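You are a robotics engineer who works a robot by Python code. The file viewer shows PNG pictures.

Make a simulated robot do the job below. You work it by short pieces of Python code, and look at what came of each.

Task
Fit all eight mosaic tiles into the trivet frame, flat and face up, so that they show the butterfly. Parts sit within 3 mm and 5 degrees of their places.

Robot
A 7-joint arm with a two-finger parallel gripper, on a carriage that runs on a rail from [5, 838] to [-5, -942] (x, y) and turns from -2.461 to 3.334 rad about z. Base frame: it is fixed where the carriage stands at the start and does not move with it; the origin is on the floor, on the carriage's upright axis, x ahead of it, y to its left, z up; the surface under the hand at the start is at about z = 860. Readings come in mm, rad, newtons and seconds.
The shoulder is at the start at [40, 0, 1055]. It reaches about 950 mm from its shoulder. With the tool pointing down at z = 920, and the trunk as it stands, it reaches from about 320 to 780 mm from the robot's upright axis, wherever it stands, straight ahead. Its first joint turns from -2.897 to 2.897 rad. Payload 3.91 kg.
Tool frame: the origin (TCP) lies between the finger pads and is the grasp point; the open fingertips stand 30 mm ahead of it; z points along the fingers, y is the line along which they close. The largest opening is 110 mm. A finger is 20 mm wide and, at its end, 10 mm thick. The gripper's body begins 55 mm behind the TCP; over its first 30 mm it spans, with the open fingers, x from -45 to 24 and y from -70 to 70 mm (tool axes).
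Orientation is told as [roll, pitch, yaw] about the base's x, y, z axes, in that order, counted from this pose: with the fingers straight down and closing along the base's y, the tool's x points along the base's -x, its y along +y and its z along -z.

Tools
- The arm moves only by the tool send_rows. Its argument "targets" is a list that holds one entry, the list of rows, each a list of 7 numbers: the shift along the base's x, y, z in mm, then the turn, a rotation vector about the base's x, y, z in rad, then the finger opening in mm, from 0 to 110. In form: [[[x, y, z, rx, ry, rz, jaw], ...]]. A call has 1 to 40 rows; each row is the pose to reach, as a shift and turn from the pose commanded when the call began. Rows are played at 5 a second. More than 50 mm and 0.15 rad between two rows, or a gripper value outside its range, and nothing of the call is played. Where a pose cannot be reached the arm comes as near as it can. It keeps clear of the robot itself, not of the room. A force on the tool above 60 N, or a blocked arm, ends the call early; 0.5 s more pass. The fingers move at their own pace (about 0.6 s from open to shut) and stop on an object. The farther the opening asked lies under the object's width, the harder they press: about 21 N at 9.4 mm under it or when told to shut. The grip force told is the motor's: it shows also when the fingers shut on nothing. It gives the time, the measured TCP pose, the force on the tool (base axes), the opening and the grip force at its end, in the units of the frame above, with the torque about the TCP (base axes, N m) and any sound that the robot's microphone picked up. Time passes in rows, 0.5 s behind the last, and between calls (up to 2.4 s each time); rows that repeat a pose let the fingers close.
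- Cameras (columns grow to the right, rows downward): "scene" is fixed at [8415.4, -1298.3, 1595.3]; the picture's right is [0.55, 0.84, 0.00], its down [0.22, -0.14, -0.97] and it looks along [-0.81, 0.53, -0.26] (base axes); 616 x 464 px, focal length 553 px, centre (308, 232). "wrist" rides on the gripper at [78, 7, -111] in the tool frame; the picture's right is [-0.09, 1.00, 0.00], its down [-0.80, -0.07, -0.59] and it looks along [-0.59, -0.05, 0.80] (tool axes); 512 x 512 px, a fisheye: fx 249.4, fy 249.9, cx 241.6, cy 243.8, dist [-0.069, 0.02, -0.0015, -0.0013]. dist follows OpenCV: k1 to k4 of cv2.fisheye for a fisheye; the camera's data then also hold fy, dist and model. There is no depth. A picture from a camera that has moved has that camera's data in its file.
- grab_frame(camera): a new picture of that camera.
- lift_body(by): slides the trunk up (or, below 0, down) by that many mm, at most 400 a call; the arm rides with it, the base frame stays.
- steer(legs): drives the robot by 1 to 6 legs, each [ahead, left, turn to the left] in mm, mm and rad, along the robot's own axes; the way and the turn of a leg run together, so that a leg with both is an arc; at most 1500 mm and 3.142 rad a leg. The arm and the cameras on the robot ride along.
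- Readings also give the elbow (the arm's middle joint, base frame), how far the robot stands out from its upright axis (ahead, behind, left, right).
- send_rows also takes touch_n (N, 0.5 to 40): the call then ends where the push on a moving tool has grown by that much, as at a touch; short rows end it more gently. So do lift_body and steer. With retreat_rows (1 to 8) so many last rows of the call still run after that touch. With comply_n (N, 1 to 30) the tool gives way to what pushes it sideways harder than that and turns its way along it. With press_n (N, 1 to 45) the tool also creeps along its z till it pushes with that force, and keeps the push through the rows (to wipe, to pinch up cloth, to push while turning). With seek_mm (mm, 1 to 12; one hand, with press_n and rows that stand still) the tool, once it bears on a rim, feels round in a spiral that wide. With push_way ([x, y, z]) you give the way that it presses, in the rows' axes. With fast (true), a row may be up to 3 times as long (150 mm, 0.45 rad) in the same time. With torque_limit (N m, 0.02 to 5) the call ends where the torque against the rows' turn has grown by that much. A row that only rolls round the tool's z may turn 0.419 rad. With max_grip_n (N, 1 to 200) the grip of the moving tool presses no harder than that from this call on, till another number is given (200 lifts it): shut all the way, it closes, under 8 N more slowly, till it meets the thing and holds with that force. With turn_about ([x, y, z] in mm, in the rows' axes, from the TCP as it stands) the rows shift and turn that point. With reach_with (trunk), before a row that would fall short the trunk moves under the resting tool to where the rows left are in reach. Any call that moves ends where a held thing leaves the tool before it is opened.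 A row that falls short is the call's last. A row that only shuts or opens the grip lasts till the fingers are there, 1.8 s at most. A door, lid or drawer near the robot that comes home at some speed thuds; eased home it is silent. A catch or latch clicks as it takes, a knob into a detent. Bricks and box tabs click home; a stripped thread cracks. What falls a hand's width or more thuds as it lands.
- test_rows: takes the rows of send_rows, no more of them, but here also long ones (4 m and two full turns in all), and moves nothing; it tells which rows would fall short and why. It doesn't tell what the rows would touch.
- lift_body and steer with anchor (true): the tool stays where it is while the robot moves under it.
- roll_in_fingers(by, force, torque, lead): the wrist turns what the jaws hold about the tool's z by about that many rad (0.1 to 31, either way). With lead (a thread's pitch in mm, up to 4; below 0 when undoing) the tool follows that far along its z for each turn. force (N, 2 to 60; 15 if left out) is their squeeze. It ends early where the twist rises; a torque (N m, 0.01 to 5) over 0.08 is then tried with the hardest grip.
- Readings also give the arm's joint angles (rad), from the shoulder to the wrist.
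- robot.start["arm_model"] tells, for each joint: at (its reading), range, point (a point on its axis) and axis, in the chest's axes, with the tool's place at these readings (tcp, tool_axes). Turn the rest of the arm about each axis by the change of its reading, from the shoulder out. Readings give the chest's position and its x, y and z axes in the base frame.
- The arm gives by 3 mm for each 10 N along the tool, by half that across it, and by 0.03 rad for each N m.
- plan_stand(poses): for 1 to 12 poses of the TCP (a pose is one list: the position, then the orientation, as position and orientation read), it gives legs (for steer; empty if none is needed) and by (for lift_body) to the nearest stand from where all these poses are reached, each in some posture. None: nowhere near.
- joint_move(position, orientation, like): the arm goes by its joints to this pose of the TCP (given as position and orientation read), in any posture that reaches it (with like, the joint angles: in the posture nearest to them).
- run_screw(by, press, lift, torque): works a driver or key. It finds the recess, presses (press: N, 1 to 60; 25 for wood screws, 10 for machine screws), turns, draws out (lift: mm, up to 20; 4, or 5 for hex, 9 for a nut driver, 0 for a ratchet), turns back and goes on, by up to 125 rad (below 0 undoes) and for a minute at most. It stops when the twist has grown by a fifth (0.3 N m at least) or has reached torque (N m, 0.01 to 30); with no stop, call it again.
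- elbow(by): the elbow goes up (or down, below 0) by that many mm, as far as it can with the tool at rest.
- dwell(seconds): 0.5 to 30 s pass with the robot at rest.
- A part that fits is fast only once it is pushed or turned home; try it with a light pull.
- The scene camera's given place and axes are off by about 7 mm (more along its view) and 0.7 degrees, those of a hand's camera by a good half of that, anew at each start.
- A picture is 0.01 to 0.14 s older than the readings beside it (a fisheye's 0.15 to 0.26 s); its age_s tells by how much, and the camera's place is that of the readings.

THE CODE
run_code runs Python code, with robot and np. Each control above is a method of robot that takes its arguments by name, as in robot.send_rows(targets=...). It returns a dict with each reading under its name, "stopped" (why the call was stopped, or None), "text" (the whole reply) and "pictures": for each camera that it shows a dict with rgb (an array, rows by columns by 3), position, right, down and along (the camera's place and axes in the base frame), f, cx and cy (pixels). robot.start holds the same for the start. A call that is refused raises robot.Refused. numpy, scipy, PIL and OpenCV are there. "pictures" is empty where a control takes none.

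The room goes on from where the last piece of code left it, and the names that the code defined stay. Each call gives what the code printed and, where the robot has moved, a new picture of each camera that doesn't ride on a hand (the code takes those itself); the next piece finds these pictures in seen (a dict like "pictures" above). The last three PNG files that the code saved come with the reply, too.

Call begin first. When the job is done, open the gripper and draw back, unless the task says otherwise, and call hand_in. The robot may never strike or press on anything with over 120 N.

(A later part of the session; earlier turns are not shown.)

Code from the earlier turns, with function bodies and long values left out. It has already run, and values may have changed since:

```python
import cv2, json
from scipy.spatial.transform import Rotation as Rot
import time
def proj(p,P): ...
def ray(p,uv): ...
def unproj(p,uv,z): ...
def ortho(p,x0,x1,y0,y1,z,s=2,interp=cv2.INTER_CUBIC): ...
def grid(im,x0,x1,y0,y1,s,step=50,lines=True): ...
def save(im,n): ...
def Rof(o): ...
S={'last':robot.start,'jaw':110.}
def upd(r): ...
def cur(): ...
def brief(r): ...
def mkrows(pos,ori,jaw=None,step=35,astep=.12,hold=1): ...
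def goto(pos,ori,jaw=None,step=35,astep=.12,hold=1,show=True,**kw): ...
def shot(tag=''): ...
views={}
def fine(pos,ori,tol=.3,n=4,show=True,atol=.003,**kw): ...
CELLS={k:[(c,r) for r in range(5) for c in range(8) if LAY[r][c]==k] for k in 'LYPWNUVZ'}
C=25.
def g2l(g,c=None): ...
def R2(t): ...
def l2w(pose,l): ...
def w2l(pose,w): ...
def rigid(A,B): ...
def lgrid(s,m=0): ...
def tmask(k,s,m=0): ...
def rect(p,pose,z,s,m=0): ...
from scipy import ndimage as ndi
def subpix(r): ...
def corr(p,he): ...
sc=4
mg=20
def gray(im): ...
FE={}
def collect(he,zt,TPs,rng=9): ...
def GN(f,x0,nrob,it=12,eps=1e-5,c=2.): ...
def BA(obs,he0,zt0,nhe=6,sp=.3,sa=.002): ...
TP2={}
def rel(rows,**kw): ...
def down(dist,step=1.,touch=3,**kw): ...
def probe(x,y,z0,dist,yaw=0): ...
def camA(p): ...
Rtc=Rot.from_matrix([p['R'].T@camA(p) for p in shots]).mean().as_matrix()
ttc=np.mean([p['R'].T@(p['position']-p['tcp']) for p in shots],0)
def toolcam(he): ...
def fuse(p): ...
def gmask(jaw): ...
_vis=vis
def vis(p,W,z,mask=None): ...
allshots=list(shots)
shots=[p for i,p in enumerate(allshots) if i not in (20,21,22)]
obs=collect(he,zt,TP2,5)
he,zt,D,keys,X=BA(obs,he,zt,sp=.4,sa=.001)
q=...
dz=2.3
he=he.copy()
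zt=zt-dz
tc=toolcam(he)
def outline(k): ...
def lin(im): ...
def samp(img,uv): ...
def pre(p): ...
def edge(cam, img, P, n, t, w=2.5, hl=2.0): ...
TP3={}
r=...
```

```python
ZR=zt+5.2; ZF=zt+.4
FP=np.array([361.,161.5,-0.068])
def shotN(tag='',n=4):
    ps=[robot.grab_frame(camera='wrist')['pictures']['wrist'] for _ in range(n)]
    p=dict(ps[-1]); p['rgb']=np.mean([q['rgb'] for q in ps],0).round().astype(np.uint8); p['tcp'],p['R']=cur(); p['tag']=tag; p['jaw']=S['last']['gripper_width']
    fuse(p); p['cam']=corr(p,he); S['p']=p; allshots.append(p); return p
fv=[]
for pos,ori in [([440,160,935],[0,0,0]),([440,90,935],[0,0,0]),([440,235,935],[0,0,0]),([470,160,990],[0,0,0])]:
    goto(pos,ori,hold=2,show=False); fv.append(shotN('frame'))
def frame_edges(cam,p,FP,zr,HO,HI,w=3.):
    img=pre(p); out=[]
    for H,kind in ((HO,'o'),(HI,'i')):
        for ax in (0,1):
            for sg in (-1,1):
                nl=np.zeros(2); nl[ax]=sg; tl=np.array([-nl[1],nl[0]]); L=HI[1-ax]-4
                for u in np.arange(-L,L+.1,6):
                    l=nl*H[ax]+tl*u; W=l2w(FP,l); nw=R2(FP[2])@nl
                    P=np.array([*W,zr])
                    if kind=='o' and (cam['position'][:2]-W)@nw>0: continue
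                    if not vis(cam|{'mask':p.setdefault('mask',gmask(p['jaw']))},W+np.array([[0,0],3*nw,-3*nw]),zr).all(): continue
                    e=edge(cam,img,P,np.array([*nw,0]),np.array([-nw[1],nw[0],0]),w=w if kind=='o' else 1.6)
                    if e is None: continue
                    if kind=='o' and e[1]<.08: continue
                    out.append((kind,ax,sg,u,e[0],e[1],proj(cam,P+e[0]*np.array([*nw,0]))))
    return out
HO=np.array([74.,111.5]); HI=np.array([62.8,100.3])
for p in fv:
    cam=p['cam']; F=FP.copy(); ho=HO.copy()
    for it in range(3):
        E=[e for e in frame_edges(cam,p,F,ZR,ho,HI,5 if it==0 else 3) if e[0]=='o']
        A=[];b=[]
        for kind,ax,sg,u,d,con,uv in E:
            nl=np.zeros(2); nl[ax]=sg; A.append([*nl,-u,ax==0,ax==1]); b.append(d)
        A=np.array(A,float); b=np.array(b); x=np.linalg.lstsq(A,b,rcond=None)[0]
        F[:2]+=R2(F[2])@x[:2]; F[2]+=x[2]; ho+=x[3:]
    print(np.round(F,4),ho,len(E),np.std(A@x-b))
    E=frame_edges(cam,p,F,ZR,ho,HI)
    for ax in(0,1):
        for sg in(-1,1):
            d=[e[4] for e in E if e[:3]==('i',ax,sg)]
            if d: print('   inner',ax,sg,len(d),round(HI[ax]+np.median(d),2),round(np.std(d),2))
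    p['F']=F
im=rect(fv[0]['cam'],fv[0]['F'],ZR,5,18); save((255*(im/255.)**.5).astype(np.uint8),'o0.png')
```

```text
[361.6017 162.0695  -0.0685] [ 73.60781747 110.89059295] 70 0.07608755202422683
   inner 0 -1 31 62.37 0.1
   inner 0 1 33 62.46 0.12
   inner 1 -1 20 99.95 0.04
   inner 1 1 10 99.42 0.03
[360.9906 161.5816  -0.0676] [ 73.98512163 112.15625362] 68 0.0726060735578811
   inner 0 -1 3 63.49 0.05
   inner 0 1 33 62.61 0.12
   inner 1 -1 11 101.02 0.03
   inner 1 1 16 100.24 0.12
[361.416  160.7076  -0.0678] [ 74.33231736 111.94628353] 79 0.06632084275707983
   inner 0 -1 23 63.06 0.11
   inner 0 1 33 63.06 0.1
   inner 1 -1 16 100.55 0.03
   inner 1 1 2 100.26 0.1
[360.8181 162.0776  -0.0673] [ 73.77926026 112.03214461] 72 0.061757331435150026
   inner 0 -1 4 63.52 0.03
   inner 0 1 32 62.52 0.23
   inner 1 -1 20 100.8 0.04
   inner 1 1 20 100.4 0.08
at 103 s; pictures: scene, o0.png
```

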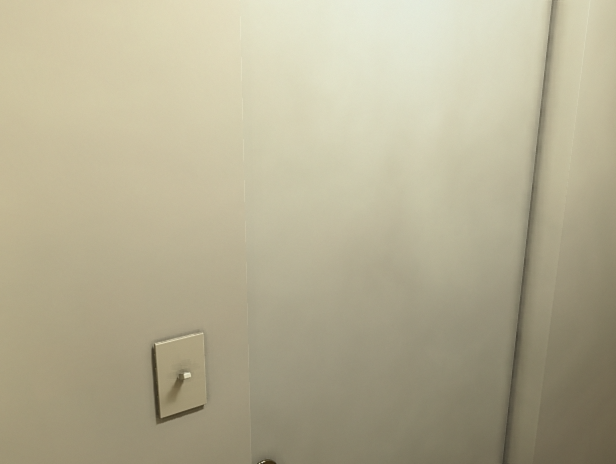

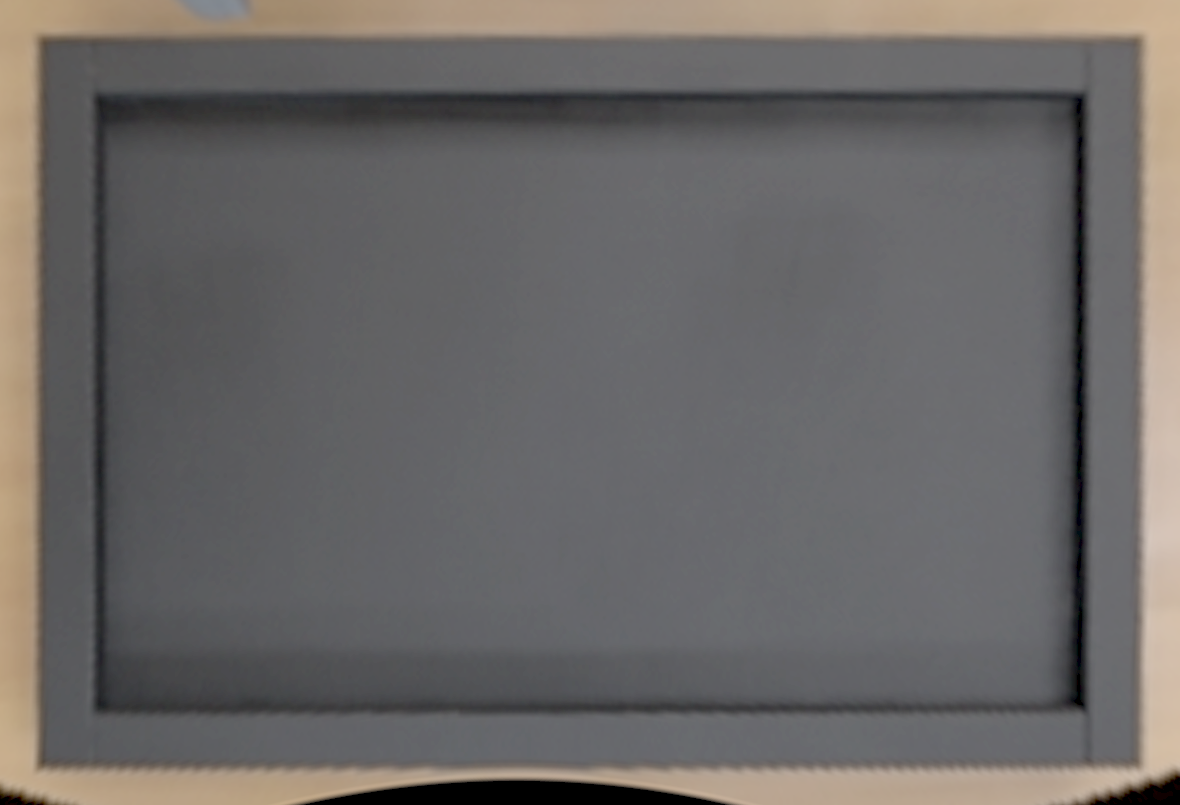

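```python
ZT=zt; ZI=zt+12.6   # tile top on the table / in the frame
HO=np.array([74.05,111.55]); HI=np.array([62.9,100.4]); FP=np.array([361.1,161.6,-0.0678])
CEN={k:g2l(np.mean(CELLS[k],0)+.5) for k in CELLS}
def T2(pose,z):
    T=np.eye(4); T[:2,:2]=R2(pose[2]); T[:2,3]=pose[:2]; T[2,3]=z; return T
def ap(T,l):
    l=np.asarray(l,float); return l[...,:2]@T[:3,:2].T+T[:3,3]
def pose2(T): return np.array([T[0,3],T[1,3],np.arctan2(T[1,0],T[0,0])])
def nudge(T,c,d):
    D=np.eye(4); R=Rot.from_rotvec(d[3:6]).as_matrix(); c3=np.array([*c,0.]); D[:3,:3]=R; D[:3,3]=c3-R@c3+d[:3]; return T@D
TS=3; TM=12
LG=g2l(lgrid(TS,TM)/C); BOX={}; TMK={}
for k in CELLS:
    M=tmask(k,TS,TM); ys,xs=np.where(M); m=TM*TS
    BOX[k]=(slice(ys.min()-m,ys.max()+1+m),slice(xs.min()-m,xs.max()+1+m)); TMK[k]=M[BOX[k]]
def linimg(p):
    if 'lin' not in p: p['lin']=lin(p['rgb'].astype(np.float32)).astype(np.float32)
    return p['lin']
def pmask(p):
    if 'mask' not in p: p['mask']=gmask(p['jaw'])
    return p['mask']
def rectT(p,cam,T,k,mask=None):
    uv=proj(cam,ap(T,LG[BOX[k]])).astype(np.float32)
    im=cv2.remap(linimg(p),uv[...,0],uv[...,1],cv2.INTER_CUBIC)
    v=cv2.remap(pmask(p) if mask is None else mask,uv[...,0],uv[...,1],cv2.INTER_NEAREST)>0
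    return cv2.GaussianBlur(im,(0,0),1.0),v
TPL={}
def settpl(k,im):
    M=cv2.erode(TMK[k].astype(np.uint8),np.ones((9,9),np.uint8))>0
    gy,gx=np.gradient(im,axis=(0,1)); bl=[]
    for v in range(TM*TS+12,im.shape[0]-TM*TS,25):
        for u in range(TM*TS+12,im.shape[1]-TM*TS,25):
            if not M[v,u]: continue
            s=(slice(v-18,v+19),slice(u-18,u+19))
            e=(gx[s]**2+gy[s]**2).sum(-1)*M[s]
            if (e>.0006).sum()>40: bl.append((s,LG[BOX[k]][s][...].reshape(-1,2).T@e.ravel()/e.sum()))
    TPL[k]=dict(im=im,M=M,gx=gx,gy=gy,bl=bl)
def coarse(p,cam,T,k,angs=(0,),rng=10,mask=None):
    t=TPL[k]; best=(-1,T); m=TM*TS; R=rng*TS
    def bp(a): a=np.sqrt(np.clip(a,0,None)); return a-cv2.GaussianBlur(a,(0,0),7)
    for a in angs:
        Ta=nudge(T,CEN[k],np.array([0,0,0,0,0,a])); im,v=rectT(p,cam,Ta,k,mask)
        M=(t['M']&v)[m:-m,m:-m].astype(np.float32)
        if M.sum()<2500: continue
        r=cv2.matchTemplate(bp(im)[m-R:im.shape[0]-m+R,m-R:im.shape[1]-m+R],bp(t['im'])[m:-m,m:-m],cv2.TM_CCOEFF_NORMED,mask=M)
        r=np.nan_to_num(r); j,i=np.unravel_index(np.argmax(r),r.shape)
        if r[j,i]>best[0]: best=(r[j,i],nudge(Ta,CEN[k],np.array([-(j-R)/TS,-(i-R)/TS,0,0,0,0])))
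    return best
def blocks(p,cam,T,k,mask=None):
    t=TPL[k]; im,v=rectT(p,cam,T,k,mask); Xs=[];Ds=[];Ls=[]
    for s,X in t['bl']:
        m=t['M'][s]&v[s]
        if m.sum()<.8*t['M'][s].sum(): continue
        Tt=t['im'][s][m]; I=im[s][m]; gx=t['gx'][s][m]; gy=t['gy'][s][m]
        Tt,I,gx,gy=[a-a.mean(0) for a in (Tt,I,gx,gy)]
        a=(Tt*I).sum(0)/((Tt*Tt).sum(0)+1e-9); ncc=(Tt*I).sum()/np.sqrt((Tt*Tt).sum()*(I*I).sum()+1e-12)
        if ncc<.6: continue
        a0=(Tt*I).sum()/(Tt*Tt).sum(); a=np.clip(a,.6*a0,1.6*a0)
        G=np.stack([(gy*a).ravel(),(gx*a).ravel()],1)*TS; r=(I-a*Tt).ravel()
        H=G.T@G; ev,V=np.linalg.eigh(H); d=np.linalg.solve(H+.01*ev[1]*np.eye(2),G.T@r)
        s2=((r-G@d)**2).mean()
        var=s2*60/ev+.05**2
        if ev[0]<.06*ev[1]: var[0]=25
        Xs.append(X); Ds.append(d); Ls.append((V/np.sqrt(var)).T)
    if not Xs: return None
    Xs=np.array(Xs); uv=proj(cam,ap(T,Xs+np.array(Ds)))
    u0=proj(cam,ap(T,Xs)); J=np.stack([proj(cam,ap(T,Xs+e))-u0 for e in np.eye(2)],-1)
    return Xs,uv,np.array(Ls)@np.linalg.inv(J)
def outline_fit(p,cam,T,k,it=3):
    img=pre(p)
    for _ in range(it):
        rows=[];rhs=[]
        for a,b,n in outline(k):
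            for u in (.2,.35,.5,.65,.8):
                l=g2l(a+u*(b-a)); nl=np.array([-n[1],-n[0]]); P=ap(T,l-.4*nl); nw=T[:3,:2]@nl
                uv=np.round(proj(cam,P)).astype(int)
                if not(0<=uv[0]<512 and 0<=uv[1]<512 and pmask(p)[uv[1],uv[0]]): continue
                e=edge(cam,img,P,nw,np.array([-nw[1],nw[0],0]),w=1.8,hl=1.5)
                if e is None or e[1]<.1: continue
                lc=l-CEN[k]; rows.append([nl[0],nl[1],-lc[1]*nl[0]+lc[0]*nl[1],lc@nl]); rhs.append(e[0])
        A=np.array(rows); b=np.array(rhs); w=np.ones(len(b))
        for _ in range(6):
            x=np.linalg.lstsq(A*w[:,None],b*w,rcond=None)[0]; r=A@x-b; w=1/np.sqrt(1+(r/.15)**2)
        T=nudge(T,CEN[k],np.array([x[0],x[1],0,0,0,x[2]]))
        c=ap(T,CEN[k]); T=T.copy(); T[:3,3]+=(cam['position']-c)*x[3]/(1+x[3])
    return T,len(b),np.median(np.abs(r))
for k in CELLS:
    p=views[k]; T,n,r=outline_fit(p,p['ba'],T2(TP3[k],ZT),k); print(k,n,round(r,3),round(T[2,3],2))
    settpl(k,rectT(p,p['ba'],T,k)[0]); print('   blocks',len(TPL[k]['bl']))
TP3['W']=TP3['W']+[-47,-88,0]
GR={'Y':((1,2.5),0,50),'P':((2.55,1),np.pi/2,50),'W':((1,4.5),np.pi,50),'Z':((3.55,3.5),np.pi/2,75),'U':((5.5,4.5),np.pi/2,25),'L':((6.3,.5),-np.pi/2,25),'N':((7,2.5),np.pi,50),'V':((5.5,2.5),0,25)}
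def wrap(a,lo=-2.6): return (a-lo)%(2*np.pi)+lo
for k,(g,ph,w) in GR.items():
    a=l2w(TP3[k],g2l(g)); b=l2w(FP,g2l(g)); ya=wrap(TP3[k][2]+ph); yb=wrap(FP[2]+ph)
    print(k,np.round(a),round(ya,2),np.round(b),round(yb,2),robot.plan_stand(poses=[[*a,897,0,0,ya],[*a,950,0,0,ya],[*b,909,0,0,yb],[*b,950,0,0,yb]])['text'])
```

```text
L 58 0.036 871.53
   blocks 39
Y 56 0.061 872.09
   blocks 39
P 37 0.053 871.47
   blocks 42
W 53 0.086 872.01
   blocks 42
N 50 0.081 871.76
   blocks 43
U 56 0.059 871.62
   blocks 43
V 45 0.061 871.58
   blocks 42
Z 48 0.097 872.39
   blocks 41
Y [515. 339.] -1.92 [366. 236.] -0.07 legs: []
by: 0.0
P [543. 196.] 1.27 [401. 195.] 1.5 legs: []
by: 0.0
W [511.  15.] 1.48 [316. 240.] 3.07 legs: []
by: 0.0
Z [691. 321.] -1.7 [337. 175.] 1.5 legs: [[1.3, 231.3, 0.0]]
by: 0.0
U [647.  17.] 1.04 [309. 128.] 1.5 legs: []
by: 0.0
L [370. 361.] 0.3 [407. 101.] -1.64 legs: []
by: 0.0
N [307. -69.] 0.01 [356.  87.] 3.07 legs: []
by: -100.0
V [683. 180.] -1.55 [359. 124.] -0.07 legs: [[0.4, 70.4, 0.0]]
by: 0.0
at 103 s; pictures: scene
```

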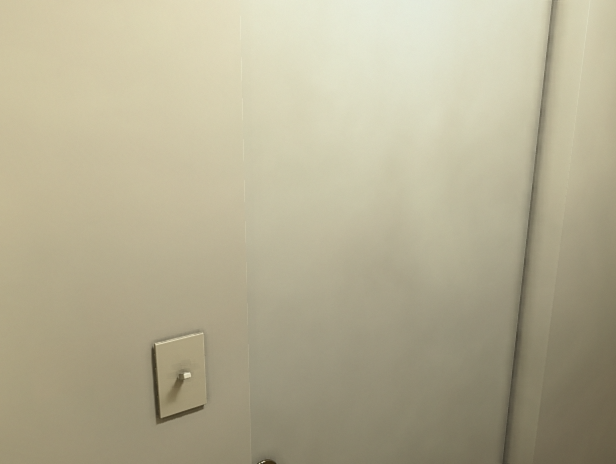

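```python
TW={k:TP3[k].copy() for k in CELLS}; ZK={k:ZT for k in CELLS}; HELD={}; PLACED=[]
def Ttool(p):
    T=np.eye(4); T[:3,:3]=p['R']; T[:3,3]=p['tcp']; return T
def camof(Tt):
    q={n:tc[n] for n in('f','fy','cx','cy','dist')}
    q['position']=Tt[:3,:3]@tc['position']+Tt[:3,3]
    for n in('right','down','along'): q[n]=Tt[:3,:3]@tc[n]
    return q
def dtool(Tt,d):
    c=Tt[:3,:3]@tc['position']+Tt[:3,3]; D=np.eye(4); R=Rot.from_rotvec(d[3:6]).as_matrix(); D[:3,:3]=R; D[:3,3]=c-R@c+d[:3]; return D@Tt
def occl(m,cam,T,k,th=12.5,grow=2):
    o=np.zeros_like(m)
    for c,r in CELLS[k]:
        P=ap(T,g2l([(c,r),(c+1,r),(c,r+1),(c+1,r+1),(c+.5,r),(c+.5,r+1),(c,r+.5),(c+1,r+.5)])); P=np.r_[P,P-T[:3,2]*th]
        cv2.fillConvexPoly(o,cv2.convexHull(np.round(proj(cam,P)).astype(np.int32)),1)
    return m&(1-cv2.dilate(o,np.ones((2*grow+1,)*2,np.uint8)))
def fedges(p,cam,F,mask,w=3.,inner=True):
    img=pre(p); out=[]
    for H,kind in ((HO,0),(HI,1))[:1+inner]:
        for ax in (0,1):
            for sg in (-1,1):
                nl=np.zeros(2); nl[ax]=sg; tl=np.array([-nl[1],nl[0]]); L=(HI[1-ax]-6) if kind else HO[1-ax]-6; nw=np.array([*(R2(F[2])@nl),0])
                for u in np.arange(-L,L+.1,7):
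                    W=l2w(F,nl*H[ax]+tl*u); P=np.array([*W,ZR]); dd=cam['position']-P
                    if dd@nw>(0 if kind==0 else -25) or np.linalg.norm(dd)>270: continue
                    if not _vis(cam,W+np.array([[0,0],2.5*nw[:2],-2.5*nw[:2]]),ZR,mask).all(): continue
                    e=edge(cam,img,P,nw,np.array([-nw[1],nw[0],0]),w=w if kind==0 else 1.6)
                    if e is None: continue
                    if kind==0 and (e[1]<.08 or e[2].sum()>e[3].sum()): continue
                    if kind==1 and e[2].sum()>.75*e[3].sum(): continue
                    out.append((kind,ax,sg,*proj(cam,P+e[0]*nw)))
    return np.array(out).reshape(-1,5)
def fres(cam,F,E,ho=None,hi=None,zr=None):
    ho=HO if ho is None else ho; hi=HI if hi is None else hi
    l=w2l(F,unproj(cam,E[:,3:5],ZR if zr is None else zr)[:,:2]); ax=E[:,1].astype(int)
    return l[np.arange(len(E)),ax]*E[:,2]-np.where(E[:,0]==0,ho[ax],hi[ax])
def cpose(k,pose,d):
    c=l2w(pose,CEN[k])+d[:2]; th=pose[2]+d[2]; return np.array([*(c-R2(th)@CEN[k]),th])
def reloff(k,pose,F): return np.array([*(w2l(F,l2w(pose,CEN[k]))-CEN[k]),(pose[2]-F[2]+np.pi)%(2*np.pi)-np.pi])
def solve(p,tiles=None,frame=True,search=True,update=True,show=True,hz=.15,ht=.004,inner=False,angs=(0,)):
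    global FP
    Tt0=Ttool(p); Tt=Tt0; cam=camof(Tt); F=FP.copy(); hk=next(iter(HELD),None)
    Th0=HELD[hk] if hk else None; Th=Th0
    m0=pmask(p); m1=occl(m0,cam,Tt@Th,hk) if hk else m0
    ks=[]; PW={}
    for k in (CELLS if tiles is None else tiles):
        if k==hk: continue
        d=np.array([*l2w(TW[k],CEN[k]),ZK[k]])-cam['position']
        if tiles is None and (np.linalg.norm(d)>270 or -d[2]/np.linalg.norm(d)<.62): continue
        PW[k]=TW[k].copy()
        if search:
            s,T=coarse(p,cam,T2(TW[k],ZK[k]),k,angs=angs,rng=4 if k in PLACED else 10,mask=m1)
            if s<.55:
                if s>-1 and show: print('  weak match',k,round(s,2))
                continue
            PW[k]=pose2(T)
        ks.append(k)
    if hk and search:
        s,T=coarse(p,cam,Tt@Th,hk,rng=5,mask=m0); Th=np.linalg.inv(Tt)@T
        if s<.6: print('  held weak',round(s,2))
        Th0=Th
    P0={k:PW[k].copy() for k in ks}; F0=F.copy(); x=np.zeros(6+3+6+3*len(ks))
    sig=np.r_[[.45]*3,[.0013]*3,[2,2,.02],[3,3,hz,ht,ht,.05],[3,3,.05]*len(ks)]
    def unpack(x):
        Tt=dtool(Tt0,x[:6]); return Tt,camof(Tt),F0+x[6:9],(nudge(Th0,CEN[hk],x[9:15]) if hk else None),{k:cpose(k,P0[k],x[15+3*i:18+3*i]) for i,k in enumerate(ks)}
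    for it in range(4):
        Tt,cam,F,Th,PW=unpack(x)
        B={k:blocks(p,cam,T2(PW[k],ZK[k]),k,m1) for k in ks}
        if hk: B[hk]=blocks(p,cam,Tt@Th,hk,m0)
        B={k:b for k,b in B.items() if b is not None}
        m2=m1
        for k in PLACED:
            if k!=hk: m2=occl(m2,cam,T2(PW.get(k,TW[k]),ZK[k]),k,th=6,grow=1)
        E=fedges(p,cam,F,m2,5 if it==0 else 2.6,inner and it>0) if frame else np.zeros((0,5))
        def f(x):
            Tt,cam,F,Th,PW=unpack(x); r=[]
            for k,(X,uv,L) in B.items():
                r.append(np.einsum('nij,nj->ni',L,proj(cam,ap(Tt@Th if k==hk else T2(PW[k],ZK[k]),X))-uv).ravel()/1.5)
            if len(E): r.append(fres(cam,F,E)/.25)
            return np.concatenate(r+[x/sig])
        n=len(f(x))-len(x); x,r,cov=GN(f,x,n,it=4 if it else 3,c=1.2)
    Tt,cam,F,Th,PW=unpack(x); sd=np.sqrt(np.diag(cov))
    ks=[k for k in ks if k in B and len(B[k][0])>=8]
    o=dict(Tt=Tt,cam=cam,F=F,Th=Th,PW={k:PW[k] for k in ks},B=B,E=E,x=x,sd=sd,med=np.median(np.abs(r[:n])) if n else 0)
    sides=[int(((E[:,1]==a)&(E[:,2]==s)).sum()) for a in(0,1) for s in(1,-1)]
    o['fok']=sum(sides[:2])>4 and sum(sides[2:])>3
    if hk:
        Tw=Tt@Th; o['Tw']=Tw; o['off']=reloff(hk,pose2(Tw),F); o['h']=ap(Tw,CEN[hk])[2]-ZI
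    if update:
        if o['fok']:
            for k in PLACED:
                if k not in ks:
                    q=np.linalg.inv(T2(FP,0))@T2(TW[k],0); TW[k]=pose2(T2(F,0)@q)
            FP=F
        TW.update(o['PW'])
        if hk: HELD[hk]=Th
    if show:
        print('tool',np.round(Tt[:3,3],2),'dcam',np.round(x[:6]*[1,1,1,1e3,1e3,1e3],1),'med',round(o['med'],2),'blocks',{k:len(b[0]) for k,b in B.items()},'edges(top,bot,left,right)',sides,'F',np.round(F*[1,1,57.3],2))
        if o['fok']:
            for k in ks:
                if k in PLACED: print('   ',k,'in frame (up,left,deg)',np.round(reloff(k,PW[k],F)*[1,1,57.3],2))
        if hk: print('    held',hk,'off',np.round(o['off']*[1,1,57.3],2),'h',round(o['h'],2),'tilt',np.round(Tw[2,:2]*57.3,2),'moved in hand',np.round(x[9:15]*[1,1,1,57.3,57.3,57.3],2))
    p['sol']=o
    return o
def overlay(p,o,name='o0.png',s=5,m=22,z=None,gam=.7):
    cam=o['cam']; F=o['F']; z=ZI if z is None else z
    q=dict(cam); q['rgb']=p['rgb']; im=(255*(rect(q,F,z,s,m)/255.)**gam).astype(np.uint8)
    def px(P):
        l=w2l(F,unproj(cam,proj(cam,P),z)[:,:2]); return np.round((np.c_[4*C-l[:,1]+m,2.5*C-l[:,0]+m]*s-.5)*16).astype(np.int32)
    for H in (HO,HI): cv2.polylines(im,[px(ap(T2(F,ZR),H*np.array([[1,1],[1,-1],[-1,-1],[-1,1]])))],True,(0,200,0),1,cv2.LINE_AA,4)
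    TT={k:T2(v,ZK[k]) for k,v in o['PW'].items()}
    if o['Th'] is not None: TT[next(iter(HELD))]=o['Tw']
    for k,T in TT.items():
        for a,b,n in outline(k): cv2.polylines(im,[px(ap(T,g2l([a-n*.016,b-n*.016])))],False,(255,0,0),1,cv2.LINE_AA,4)
    save(im,name)
t0=time.time()
cal=[]
for p in fv+[shots[1],shots[2],shots[18],shots[11],shots[13],shots[28]]:
    print(p['tag'],np.round(p['tcp']))
    o=solve(p,update=False,inner=True); cal.append(p)
print(time.time()-t0)
```

```text
frame [440. 161. 934.]
tool [439.95 160.47 934.84] dcam [-0.  -0.   1.2 -0.6  1.  -0. ] med 0.3 blocks {'L': 31} edges(top,bot,left,right) [55, 29, 36, 35] F [361.43 161.67  -3.88]
frame [440.  90. 937.]
  weak match W 0.45
tool [440.29  90.04 936.03] dcam [ 0.   0.  -0.7 -0.4  1.2 -0. ] med 0.39 blocks {'N': 18} edges(top,bot,left,right) [58, 15, 27, 37] F [360.34 161.07  -3.85]
frame [440. 231. 936.]
tool [440.14 230.85 935.1 ] dcam [-0.   0.1 -0.6 -0.4  0.2 -0. ] med 0.21 blocks {'L': 39, 'Y': 8} edges(top,bot,left,right) [58, 35, 12, 28] F [361.39 160.87  -3.86]
frame [470. 160. 991.]
tool [469.74 160.25 989.92] dcam [ 0.  -0.  -0.8 -0.7  0.3 -0. ] med 0.36 blocks {} edges(top,bot,left,right) [58, 18, 36, 33] F [360.3  161.78  -3.78]
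 [ 449.  149. 1030.]
tool [ 449.03  148.98 1030.19] dcam [0. 0. 0. 0. 0. 0.] med 0 blocks {} edges(top,bot,left,right) [0, 0, 0, 0] F [361.1  161.6   -3.88]
L [411. 351. 961.]
tool [411.04 350.9  960.84] dcam [ 0.   0.   0.3 -0.7 -0.2  0. ] med 0.01 blocks {'L': 39} edges(top,bot,left,right) [7, 13, 0, 0] F [360.69 161.63  -3.91]
cal [529. 134. 959.]
tool [529.07 134.26 959.53] dcam [-0.   0.   0.3  0.2 -0.5 -0.1] med 0.15 blocks {'P': 21} edges(top,bot,left,right) [0, 0, 8, 12] F [361.03 160.53  -3.88]
cal [539. 185. 960.]
tool [539.29 185.34 960.1 ] dcam [-0.  -0.   0.3  1.5 -0.1 -0. ] med 0.25 blocks {'P': 42, 'U': 7} edges(top,bot,left,right) [0, 0, 0, 7] F [361.07 161.22  -3.91]
cal [ 541.  185. 1011.]
tool [ 540.86  185.24 1011.14] dcam [0. 0. 0. 0. 0. 0.] med 0 blocks {} edges(top,bot,left,right) [0, 0, 0, 0] F [361.1  161.6   -3.88]
frame [420. 162. 959.]
tool [420.21 162.11 958.93] dcam [-0.   0.  -0.1  0.2  0.3  0. ] med 0.25 blocks {} edges(top,bot,left,right) [47, 58, 37, 37] F [361.42 161.19  -3.87]
6.592946529388428
at 103 s; pictures: none, as the robot has not moved
```

```python
TW['W'],_=rigid(g2l([(0,5),(3,2),(2,5)]),np.array([[537.5,24],[452,-36],[489,32]]))
o=solve(shots[19],tiles=['W','P'],frame=False,angs=(-.06,0,.06)); print(TW['W'])
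cal=[p for p in cal if len(p['sol']['E'])>0]
kk=sorted({k for p in cal for k in p['sol']['B']})
def fc(x):
    ho,hi,zr,F=HO+x[:2],HI+x[2:4],ZR+x[4],FP+x[5:8]; r=[];pr=[]
    for i,p in enumerate(cal):
        d=x[8+3*len(kk)+6*i:][:6]; cam=camof(dtool(Ttool(p),d)); o=p['sol']
        for k,(X,uv,L) in o['B'].items():
            j=kk.index(k); r.append(np.einsum('nij,nj->ni',L,proj(cam,ap(T2(cpose(k,TW[k],x[8+3*j:11+3*j]),ZT),X))-uv).ravel()/1.5)
        r.append(fres(cam,F,o['E'],ho,hi,zr)/.25); pr.append(d/np.r_[[.45]*3,[.0013]*3])
    return np.concatenate(r+pr+[[x[4]/.5]])
x0=np.zeros(8+3*len(kk)+6*len(cal)); x,r,cov=GN(fc,x0,len(fc(x0))-6*len(cal)-1,c=1.2)
print(HO+x[:2],HI+x[2:4],ZR+x[4]-ZT,FP+x[5:8],np.sqrt(np.diag(cov))[:8]); print(np.round(x[8+3*len(kk):].reshape(-1,6)*[1,1,1,1e3,1e3,1e3],2))
xc=x
```

```text
tool [560.95 101.14 961.24] dcam [-0.  -0.   0.1  1.8 -0.3 -0. ] med 0.18 blocks {'W': 41, 'P': 42} edges(top,bot,left,right) [0, 0, 0, 0] F [361.1  161.6   -3.88]
[428.99789852 -19.03337739  -1.7458514 ]
[ 74.28507146 111.92276009] [ 63.01049875 100.56907204] 4.685029501625536 [361.03710695 161.06776948  -0.06724372] [0.10092998 0.15466858 0.08804061 0.1404238  0.26720229 0.20581717 0.18307493 0.00056164]
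[[-0.46 -0.33  1.1  -1.77  0.64  0.17]
 [ 0.5  -0.12 -0.73 -0.61  0.02 -0.22]
 [-0.26  0.5  -0.57 -0.24  0.67 -0.19]
 [ 0.54 -0.49 -0.71 -1.59 -1.02 -1.16]
 [ 0.05  0.22  0.26 -0.56 -0.29  0.95]
 [ 0.14  0.43  0.36  0.77 -0.92  0.07]
 [-0.12 -0.2   0.11  1.1  -0.09 -0.33]
 [-0.38 -0.02 -0.11 -0.01  0.57  0.3 ]]
at 103 s; pictures: none, as the robot has not moved
```

```python
HO=HO+xc[:2]; HI=HI+xc[2:4]; ZR=ZR+xc[4]; FP=FP+xc[5:8]
def Tof(pos,yaw):
    T=np.eye(4); T[:3,:3]=Rof([0,0,yaw]); T[:3,3]=pos; return T
def step_to(Tnow,Tgoal,jaw=None,step=20,hold=2,show=True,**kw):
    d=Tgoal[:3,3]-Tnow[:3,3]; rv=Rot.from_matrix(Tgoal[:3,:3]@Tnow[:3,:3].T).as_rotvec()
    n=max(1,int(np.ceil(np.linalg.norm(d)/step)),int(np.ceil(np.linalg.norm(rv)/.1))); j=S['jaw'] if jaw is None else jaw
    rows=[[*(d*(i+1)/n),*(rv*(i+1)/n),j] for i in range(n)]; rows+=[rows[-1]]*hold
    r=rel(rows,**kw)
    if show: print('  step',np.round(d,2),np.round(rv*57.3,2),'F',r.get('mean force',r['ft_force']),r['stopped'] or '')
    extra(r)
    return r
def extra(r):
    for l in r['text'].split('\n'):
        if not any(l.startswith(k) for k in ('t:','position','orientation','ft_force','wrist_torque','gripper_width','grip_force','joint','elbow','trunk travel','robot x','stands out','chest','mean force')): print('   >',l)
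def travel(pos,yaw,jaw=None,step=30,**kw):
    P,R=cur(); o=S['last']['orientation']; y0=S.get('yaw',0.); y0=y0+(o[2]-y0+np.pi)%(2*np.pi)-np.pi
    d=np.array(pos,float)-P; dy=yaw-y0; j=S['jaw'] if jaw is None else jaw
    n=max(2,int(np.ceil(np.linalg.norm(d)/step)),int(np.ceil(abs(dy)/.125))); rows=[]
    for i in range(n):
        u=(i+1)/n
        rv=Rot.from_matrix(Rof([o[0]*(1-u),o[1]*(1-u),y0+dy*u])@R.T).as_rotvec()
        if abs(dy*u)>2.9: return travel(P+d/2,y0+dy/2,jaw,step,**kw) and travel(pos,yaw,jaw,step,**kw)
        rows.append([*(d*u),*rv,j])
    rows+=[rows[-1]]*2
    t=robot.test_rows(targets=[[[float(v) for v in q] for q in rows]])['text']
    if 'every row is in reach' not in t: raise Exception(t)
    r=rel(rows,**kw); S['yaw']=yaw; print('  at',r['position'],r['orientation'],r['joint angles']); extra(r)
    if r['stopped']: raise Exception(r['stopped'])
    return r
DEPTH=5.; GY=0.
def grasp_T(k,above):
    g,ph,w=GR[k]; a=l2w(TW[k],g2l(g)); T=Tof([*a,ZK[k]+30+above],TW[k][2]+ph); T[:3,3]-=T[:3,1]*GY; return T
def look(k=None,**kw):
    p=shotN(); return solve(p,**kw)
def wview(p=None,name='w.png'):
    p=S['p'] if p is None else p
    save(cv2.resize(p['rgb'][20:300,60:440],None,fx=3,fy=3,interpolation=cv2.INTER_CUBIC),name)
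def hover(k,yaw=None,zs=960):
    g,ph,w=GR[k]; T=grasp_T(k,40); yaw=wrap(TW[k][2]+ph) if yaw is None else yaw
    travel([*T[:2,3],zs],yaw,jaw=w+24)
    o=look(tiles=[k],frame=False,angs=(-.04,0,.04)); assert k in o['PW']
    step_to(o['Tt'],grasp_T(k,20),step=12)
    o=look(tiles=[k],frame=False); assert k in o['PW']
    print('err',np.round(grasp_T(k,20)[:3,3]-o['Tt'][:3,3],2))
    return o
o=hover('Y'); wview()
```

```text
at [515.9, 342.5, 956.5] [-0.001, -0.005, -1.922] [-0.71, 0.674, -0.131, 1.484, 0.096, 0.995, 2.477]
tool [516.12 341.14 957.15] dcam [-0.   0.   0.1 -0.   0.  -0. ] med 0.15 blocks {'Y': 19} edges(top,bot,left,right) [0, 0, 0, 0] F [361.04 161.07  -3.85]
  step [ -2.26  -2.46 -35.36] [ 0.25 -0.17 -0.22] F [-0.02, -0.01, -0.4] 
tool [515.14 337.13 921.08] dcam [-0.   0.  -0.2  0.2 -0.1 -0. ] med 0.3 blocks {'Y': 21} edges(top,bot,left,right) [0, 0, 0, 0] F [361.04 161.07  -3.85]
err [0.19 1.37 0.71]
at 108 s; pictures: scene, w.png
```

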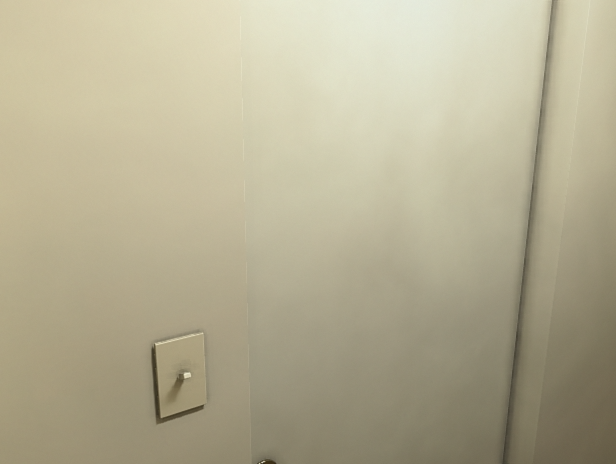

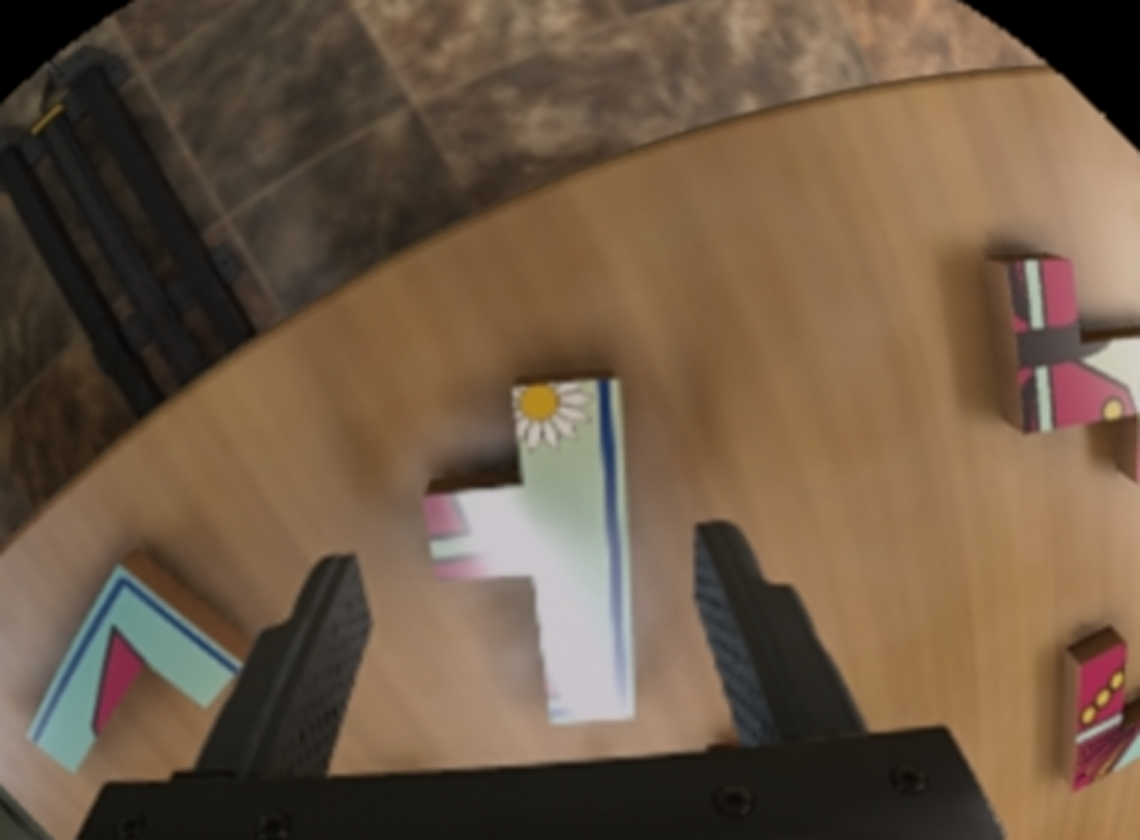

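```python
_blocks=blocks
def blocks(p,cam,T,k,mask=None):
    b=_blocks(p,cam,T,k,mask); mask=pmask(p) if mask is None else mask
    img=pre(p); Xs=[];UV=[];Ls=[]
    if k in PLACED and k not in HELD: return b
    for a,c,n in outline(k):
        for u in (.2,.5,.8):
            nl=np.array([-n[1],-n[0]]); l=g2l(a+u*(c-a))-.4*nl; P=ap(T,l); nw=T[:3,:2]@nl
            uv=np.round(proj(cam,np.array([P-2*nw,P+2*nw]))).astype(int)
            if uv.min()<2 or uv.max()>509 or not mask[uv[:,1],uv[:,0]].all(): continue
            e=edge(cam,img,P,nw,np.array([-nw[1],nw[0],0]),w=1.8,hl=1.5)
            if e is None or e[1]<.15 or e[2].sum()<e[3].sum(): continue
            u0=proj(cam,P); J=np.stack([proj(cam,ap(T,l+q))-u0 for q in np.eye(2)],-1)
            Xs.append(l); UV.append(proj(cam,P+e[0]*nw)); Ls.append(np.array([nl/.2,[0,0]])@np.linalg.inv(J))
    if not Xs: return b
    e=(np.array(Xs),np.array(UV),np.array(Ls))
    return e if b is None else tuple(np.concatenate([x,y]) for x,y in zip(b,e))
def descend(k,o):
    step_to(o['Tt'],grasp_T(k,3),step=6)
    o=look(tiles=[k],frame=False); assert k in o['PW']
    print('err',np.round(grasp_T(k,3)[:3,3]-o['Tt'][:3,3],2))
    r=step_to(o['Tt'],grasp_T(k,-DEPTH),step=2,touch_n=4); assert not r['stopped']
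    o=look(tiles=[k],frame=False); assert k in o['PW']
    print('err',np.round(grasp_T(k,-DEPTH)[:3,3]-o['Tt'][:3,3],2),np.round(Rot.from_matrix(grasp_T(k,0)[:3,:3]@o['Tt'][:3,:3].T).as_rotvec()*57.3,2))
    return o
o=solve(S['p'],tiles=['Y'],frame=False)
o=descend('Y',o); wview()
```

```text
tool [515.13 337.12 921.2 ] dcam [ 0.   0.  -0.1  0.1 -0.   0. ] med 0.1 blocks {'Y': 52} edges(top,bot,left,right) [0, 0, 0, 0] F [361.04 161.07  -3.85]
  step [  0.15   1.33 -16.4 ] [-0.17  0.09  0.1 ] F [-0.08, -0.06, 0.17] 
tool [512.6  339.12 904.9 ] dcam [-0.  -0.  -0.2  0.1 -0.1 -0. ] med 0.12 blocks {'Y': 44} edges(top,bot,left,right) [0, 0, 0, 0] F [361.04 161.07  -3.85]
err [ 1.27 -0.81 -0.1 ]
  step [ 1.27 -0.81 -8.1 ] [-0.21  0.07  0.19] F [0.26, -0.41, -0.25] 
tool [513.73 337.38 897.41] dcam [ 0.  -0.  -0.3  0.  -0.1 -0. ] med 0.12 blocks {'Y': 48} edges(top,bot,left,right) [0, 0, 0, 0] F [361.04 161.07  -3.85]
err [ 1.65  0.52 -0.61] [0.26 0.14 0.02]
at 110 s; pictures: scene, w.png
```

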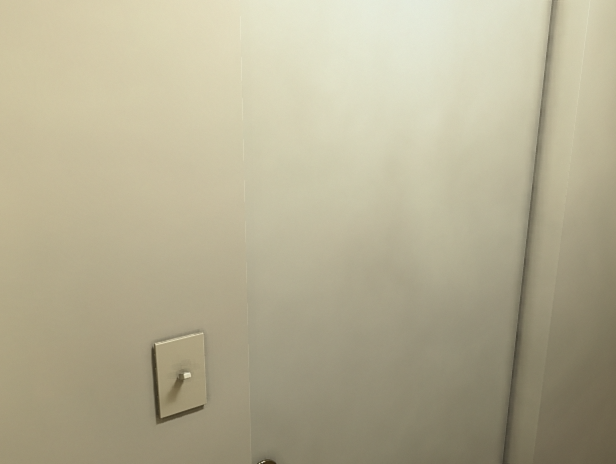

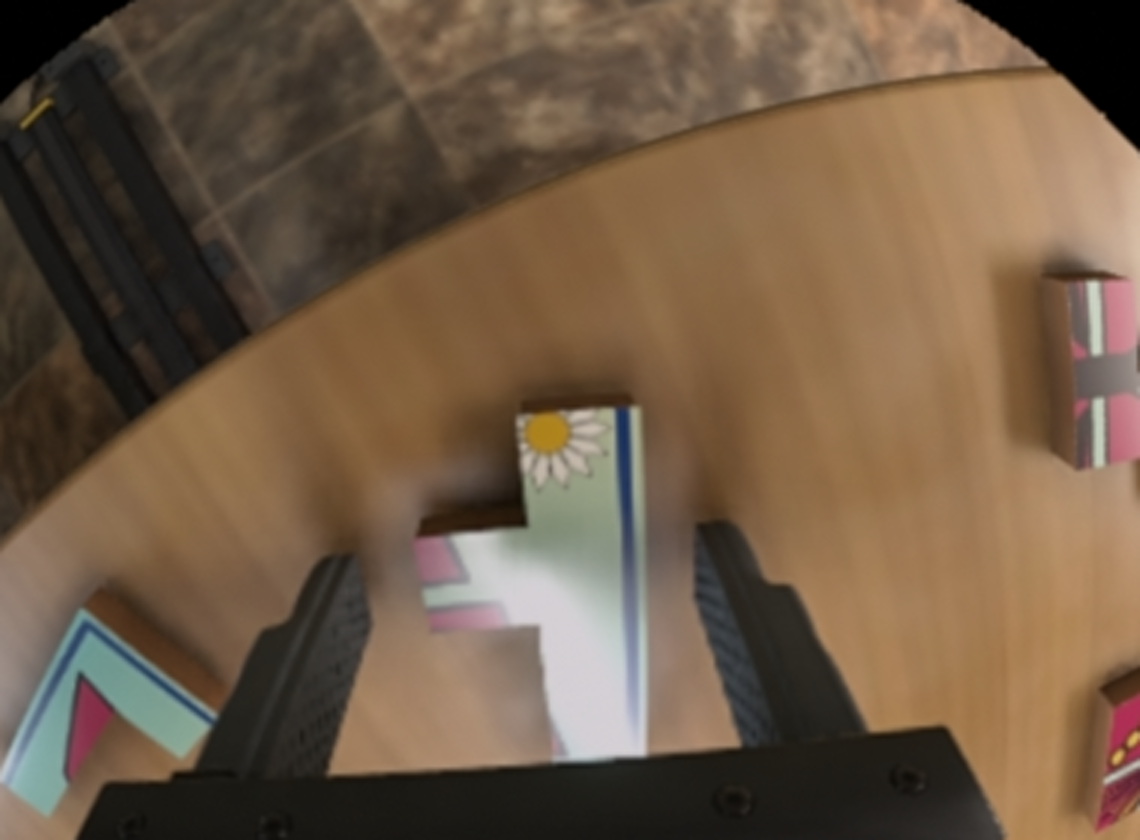

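```python
Yref=TW['Y'].copy()
def meas():
    o=look(tiles=['Y'],frame=False,show=False,update=False)
    Dw=T2(Yref,0)@np.linalg.inv(T2(o['PW']['Y'],0)); return Dw@o['Tt']
Tm=meas(); Tm0=Tm
for d in [(0,0,0),(0,0,0),(.5,0,0),(.5,0,0),(.5,0,0),(.5,0,0),(.5,0,0),(-.5,0,0),(-.5,0,0),(-.5,0,0),(-.5,0,0),(0,.5,0),(0,.5,0),(0,.5,0),(0,-.5,0),(0,-.5,0),(0,-.5,0),(0,0,1),(0,0,1),(0,0,-1),(0,0,-1),(0,0,-1)]:
    r=rel([[*d,0,0,0,S['jaw']]]*3); Tn=meas()
    print(d,np.round(Tn[:3,3]-Tm[:3,3],2),np.round(Rot.from_matrix(Tn[:3,:3]@Tm[:3,:3].T).as_rotvec()*57.3,2),'tot',np.round(Tn[:3,3]-Tm0[:3,3],2),r['position'],r['joint angles'],r['chest position'])
    Tm=Tn
```

```text
(0, 0, 0) [ 0.84 -0.56 -0.05] [ 0.01 -0.01  0.02] tot [ 0.84 -0.56 -0.05] [513.6, 337.7, 898.1] [-0.71, 0.747, -0.131, 1.543, 0.11, 0.86, 2.466] [0.1, 0.2, 1055.1]
(0, 0, 0) [ 0.01 -0.01  0.  ] [-0.  0. -0.] tot [ 0.85 -0.57 -0.05] [513.6, 337.7, 898.1] [-0.71, 0.747, -0.131, 1.543, 0.11, 0.86, 2.466] [0.1, 0.2, 1055.1]
(0.5, 0, 0) [-0.01 -0.    0.01] [ 0. -0. -0.] tot [ 0.84 -0.57 -0.04] [513.6, 337.7, 898.1] [-0.71, 0.747, -0.131, 1.543, 0.11, 0.86, 2.466] [0.1, 0.2, 1055.1]
(0.5, 0, 0) [ 1.28  0.13 -0.35] [-0.05 -0.03  0.05] tot [ 2.12 -0.43 -0.39] [514.1, 338.2, 896.9] [-0.709, 0.75, -0.131, 1.538, 0.11, 0.864, 2.464] [0.1, 0.2, 1055.1]
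(0.5, 0, 0) [0.09 0.08 0.17] [ 0.01 -0.01 -0.  ] tot [ 2.21 -0.35 -0.22] [514.1, 338.3, 897.1] [-0.709, 0.749, -0.131, 1.538, 0.11, 0.862, 2.464] [0.1, 0.2, 1055.1]
(0.5, 0, 0) [ 0.88 -0.63  0.96] [0.02 0.07 0.04] tot [ 3.09 -0.98  0.74] [516.8, 336.8, 898.1] [-0.707, 0.749, -0.131, 1.536, 0.11, 0.866, 2.463] [0.1, 0.2, 1055.1]
(0.5, 0, 0) [ 0.43  0.72 -1.39] [0.03 0.01 0.08] tot [ 3.52 -0.26 -0.65] [515.3, 338.4, 896.8] [-0.709, 0.752, -0.131, 1.531, 0.11, 0.866, 2.464] [0.1, 0.2, 1055.1]
(-0.5, 0, 0) [0.02 0.19 1.54] [-0.04 -0.06 -0.05] tot [ 3.54 -0.07  0.88] [517.0, 338.2, 898.9] [-0.709, 0.75, -0.131, 1.531, 0.11, 0.867, 2.464] [0.1, 0.2, 1055.1]
(-0.5, 0, 0) [ 0.03  0.05 -0.08] [-0.  0.  0.] tot [ 3.57 -0.02  0.8 ] [516.9, 338.2, 898.8] [-0.709, 0.75, -0.131, 1.531, 0.11, 0.867, 2.464] [0.1, 0.2, 1055.1]
(-0.5, 0, 0) [-0.8   0.31 -0.52] [0.04 0.07 0.13] tot [2.77 0.29 0.28] [516.0, 339.3, 898.5] [-0.71, 0.75, -0.131, 1.532, 0.11, 0.867, 2.466] [0.1, 0.2, 1055.1]
(-0.5, 0, 0) [-0.01  0.03  0.05] [-0.    0.   -0.01] tot [2.76 0.32 0.33] [516.0, 339.3, 898.5] [-0.71, 0.75, -0.131, 1.532, 0.11, 0.867, 2.466] [0.1, 0.2, 1055.1]
(0, 0.5, 0) [-0.   -0.02 -0.03] [0. 0. 0.] tot [2.75 0.3  0.3 ] [516.0, 339.3, 898.5] [-0.71, 0.75, -0.131, 1.532, 0.11, 0.867, 2.466] [0.1, 0.2, 1055.1]
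(0, 0.5, 0) [ 0.09  1.44 -0.09] [-0.13 -0.06 -0.12] tot [2.84 1.74 0.21] [514.5, 340.1, 898.5] [-0.712, 0.752, -0.131, 1.532, 0.11, 0.866, 2.466] [0.1, 0.2, 1055.1]
(0, 0.5, 0) [-0.46 -0.12  0.07] [ 0.01 -0.01 -0.03] tot [2.39 1.61 0.28] [514.5, 340.2, 898.6] [-0.712, 0.752, -0.131, 1.532, 0.11, 0.866, 2.466] [0.1, 0.2, 1055.1]
(0, -0.5, 0) [-0.67 -1.2   0.42] [ 0.06  0.05 -0.02] tot [1.72 0.42 0.7 ] [514.2, 339.8, 899.0] [-0.712, 0.75, -0.131, 1.534, 0.11, 0.866, 2.466] [0.2, 0.3, 1055.1]
(0, -0.5, 0) [-0.33  0.09 -0.32] [-0.01 -0.04 -0.05] tot [1.39 0.5  0.38] [513.4, 337.8, 897.9] [-0.712, 0.747, -0.131, 1.538, 0.11, 0.864, 2.466] [0.1, 0.2, 1055.2]
(0, -0.5, 0) [-0.5  -0.74  0.29] [ 0.03  0.03 -0.02] tot [ 0.89 -0.24  0.67] [512.7, 337.3, 898.4] [-0.71, 0.745, -0.131, 1.543, 0.11, 0.862, 2.464] [0.1, 0.2, 1055.2]
(0, 0, 1) [0.55 0.49 0.96] [ 0.01 -0.02  0.06] tot [1.44 0.25 1.63] [514.5, 338.0, 899.4] [-0.712, 0.745, -0.133, 1.539, 0.11, 0.866, 2.466] [0.1, 0.2, 1055.1]
(0, 0, 1) [-0.11 -0.31  1.76] [ 0.01 -0.04  0.01] tot [ 1.34 -0.06  3.38] [512.4, 336.9, 901.5] [-0.712, 0.744, -0.133, 1.538, 0.11, 0.869, 2.466] [0.1, 0.2, 1055.1]
(0, 0, -1) [-0.08 -0.16 -2.02] [-0.08  0.07  0.02] tot [ 1.26 -0.22  1.36] [513.7, 338.4, 898.1] [-0.712, 0.745, -0.133, 1.539, 0.11, 0.866, 2.466] [0.1, 0.2, 1055.1]
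(0, 0, -1) [ 0.85 -0.5  -1.08] [ 0.03  0.   -0.04] tot [ 2.1  -0.72  0.28] [514.7, 338.2, 897.5] [-0.71, 0.747, -0.133, 1.538, 0.112, 0.864, 2.464] [0.1, 0.2, 1055.2]
(0, 0, -1) [-0.05  0.11 -0.8 ] [ 0.02 -0.04 -0.02] tot [ 2.05 -0.61 -0.52] [514.5, 337.4, 897.5] [-0.71, 0.749, -0.133, 1.538, 0.112, 0.862, 2.463] [0.1, 0.2, 1055.1]
at 126 s; pictures: scene
```

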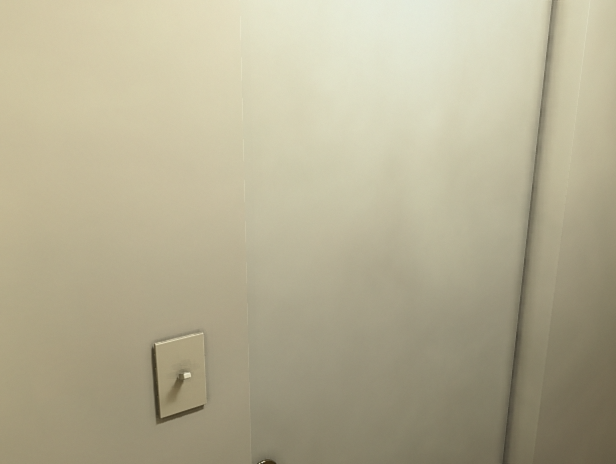

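```python
def close(k,lift=35):
    g,ph,w=GR[k]
    rel([[0,0,0,0,0,0,w+6]]*2)
    r=rel([[0,0,0,0,0,0,w+1],[0,0,0,0,0,0,w-3],[0,0,0,0,0,0,w-7]]+[[0,0,0,0,0,0,w-12]]*3); brief(r)
    o=look(tiles=[k],frame=False); assert k in o['PW']
    HELD.clear(); HELD[k]=np.linalg.inv(o['Tt'])@T2(TW[k],ZK[k])
    print('grip point in tool',np.round(ap(HELD[k],g2l(g)),2))
    if k in PLACED: PLACED.remove(k)
    j=S['jaw']; r=rel([[0,0,z,0,0,0,j] for z in (2,5,10,18,28,lift,lift,lift,lift)]); brief(r)
    o=look(tiles=[],frame=False,hz=1.,ht=.02)
    print('grip point in tool',np.round(ap(HELD[k],g2l(g)),2),'normal',np.round(HELD[k][:3,2]*57.3,2))
    return o
o=look(tiles=['Y'],frame=False); step_to(o['Tt'],grasp_T('Y',-DEPTH))
o=close('Y'); wview()
```

```text
tool [514.87 337.41 896.87] dcam [ 0.   0.  -0.1 -0.  -0.   0. ] med 0.12 blocks {'Y': 45} edges(top,bot,left,right) [0, 0, 0, 0] F [361.04 161.07  -3.85]
  step [-0.4   1.13 -0.07] [ 0.28  0.15 -0.04] F [0.32, -0.08, 0.11] 
pos [514.0, 339.3, 896.6] ori [-0.004, -0.003, -1.923] F [-0.2, -0.9, 0.3] T [0.01, -0.02, -0.01] w 48.7 g 20.5 stop None t 129.2
   > mean force: [0.0, 0.05, 0.33]
   > joints allow a turn about the tool's z of: [1.047, -6.283]
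tool [513.99 338.34 896.82] dcam [-0.  -0.  -0.1  0.1 -0.  -0. ] med 0.14 blocks {'Y': 33} edges(top,bot,left,right) [0, 0, 0, 0] F [361.04 161.07  -3.85]
grip point in tool [-0.5  -0.24 25.03]
pos [515.0, 340.2, 932.6] ori [-0.004, -0.003, -1.923] F [-1.0, -0.1, -0.8] T [0.0, 0.01, -0.02] w 48.7 g 21.3 stop None t 131.1
   > mean force: [-0.31, 0.09, -0.51]
   > joints allow a turn about the tool's z of: [1.047, -6.283]
tool [514.95 339.41 932.34] dcam [ 0.  0. -0.  0. -0. -0.] med 0.18 blocks {'Y': 29} edges(top,bot,left,right) [0, 0, 0, 0] F [361.04 161.07  -3.85]
    held Y off [ 135.47   93.62 -106.27] h 22.95 tilt [0.31 0.01] moved in hand [ 0.06 -0.02  0.05  0.06 -0.35 -0.03]
grip point in tool [-0.55 -0.25 25.05] normal [  0.21  -0.27 -57.3 ]
at 131 s; pictures: scene, w.png
```

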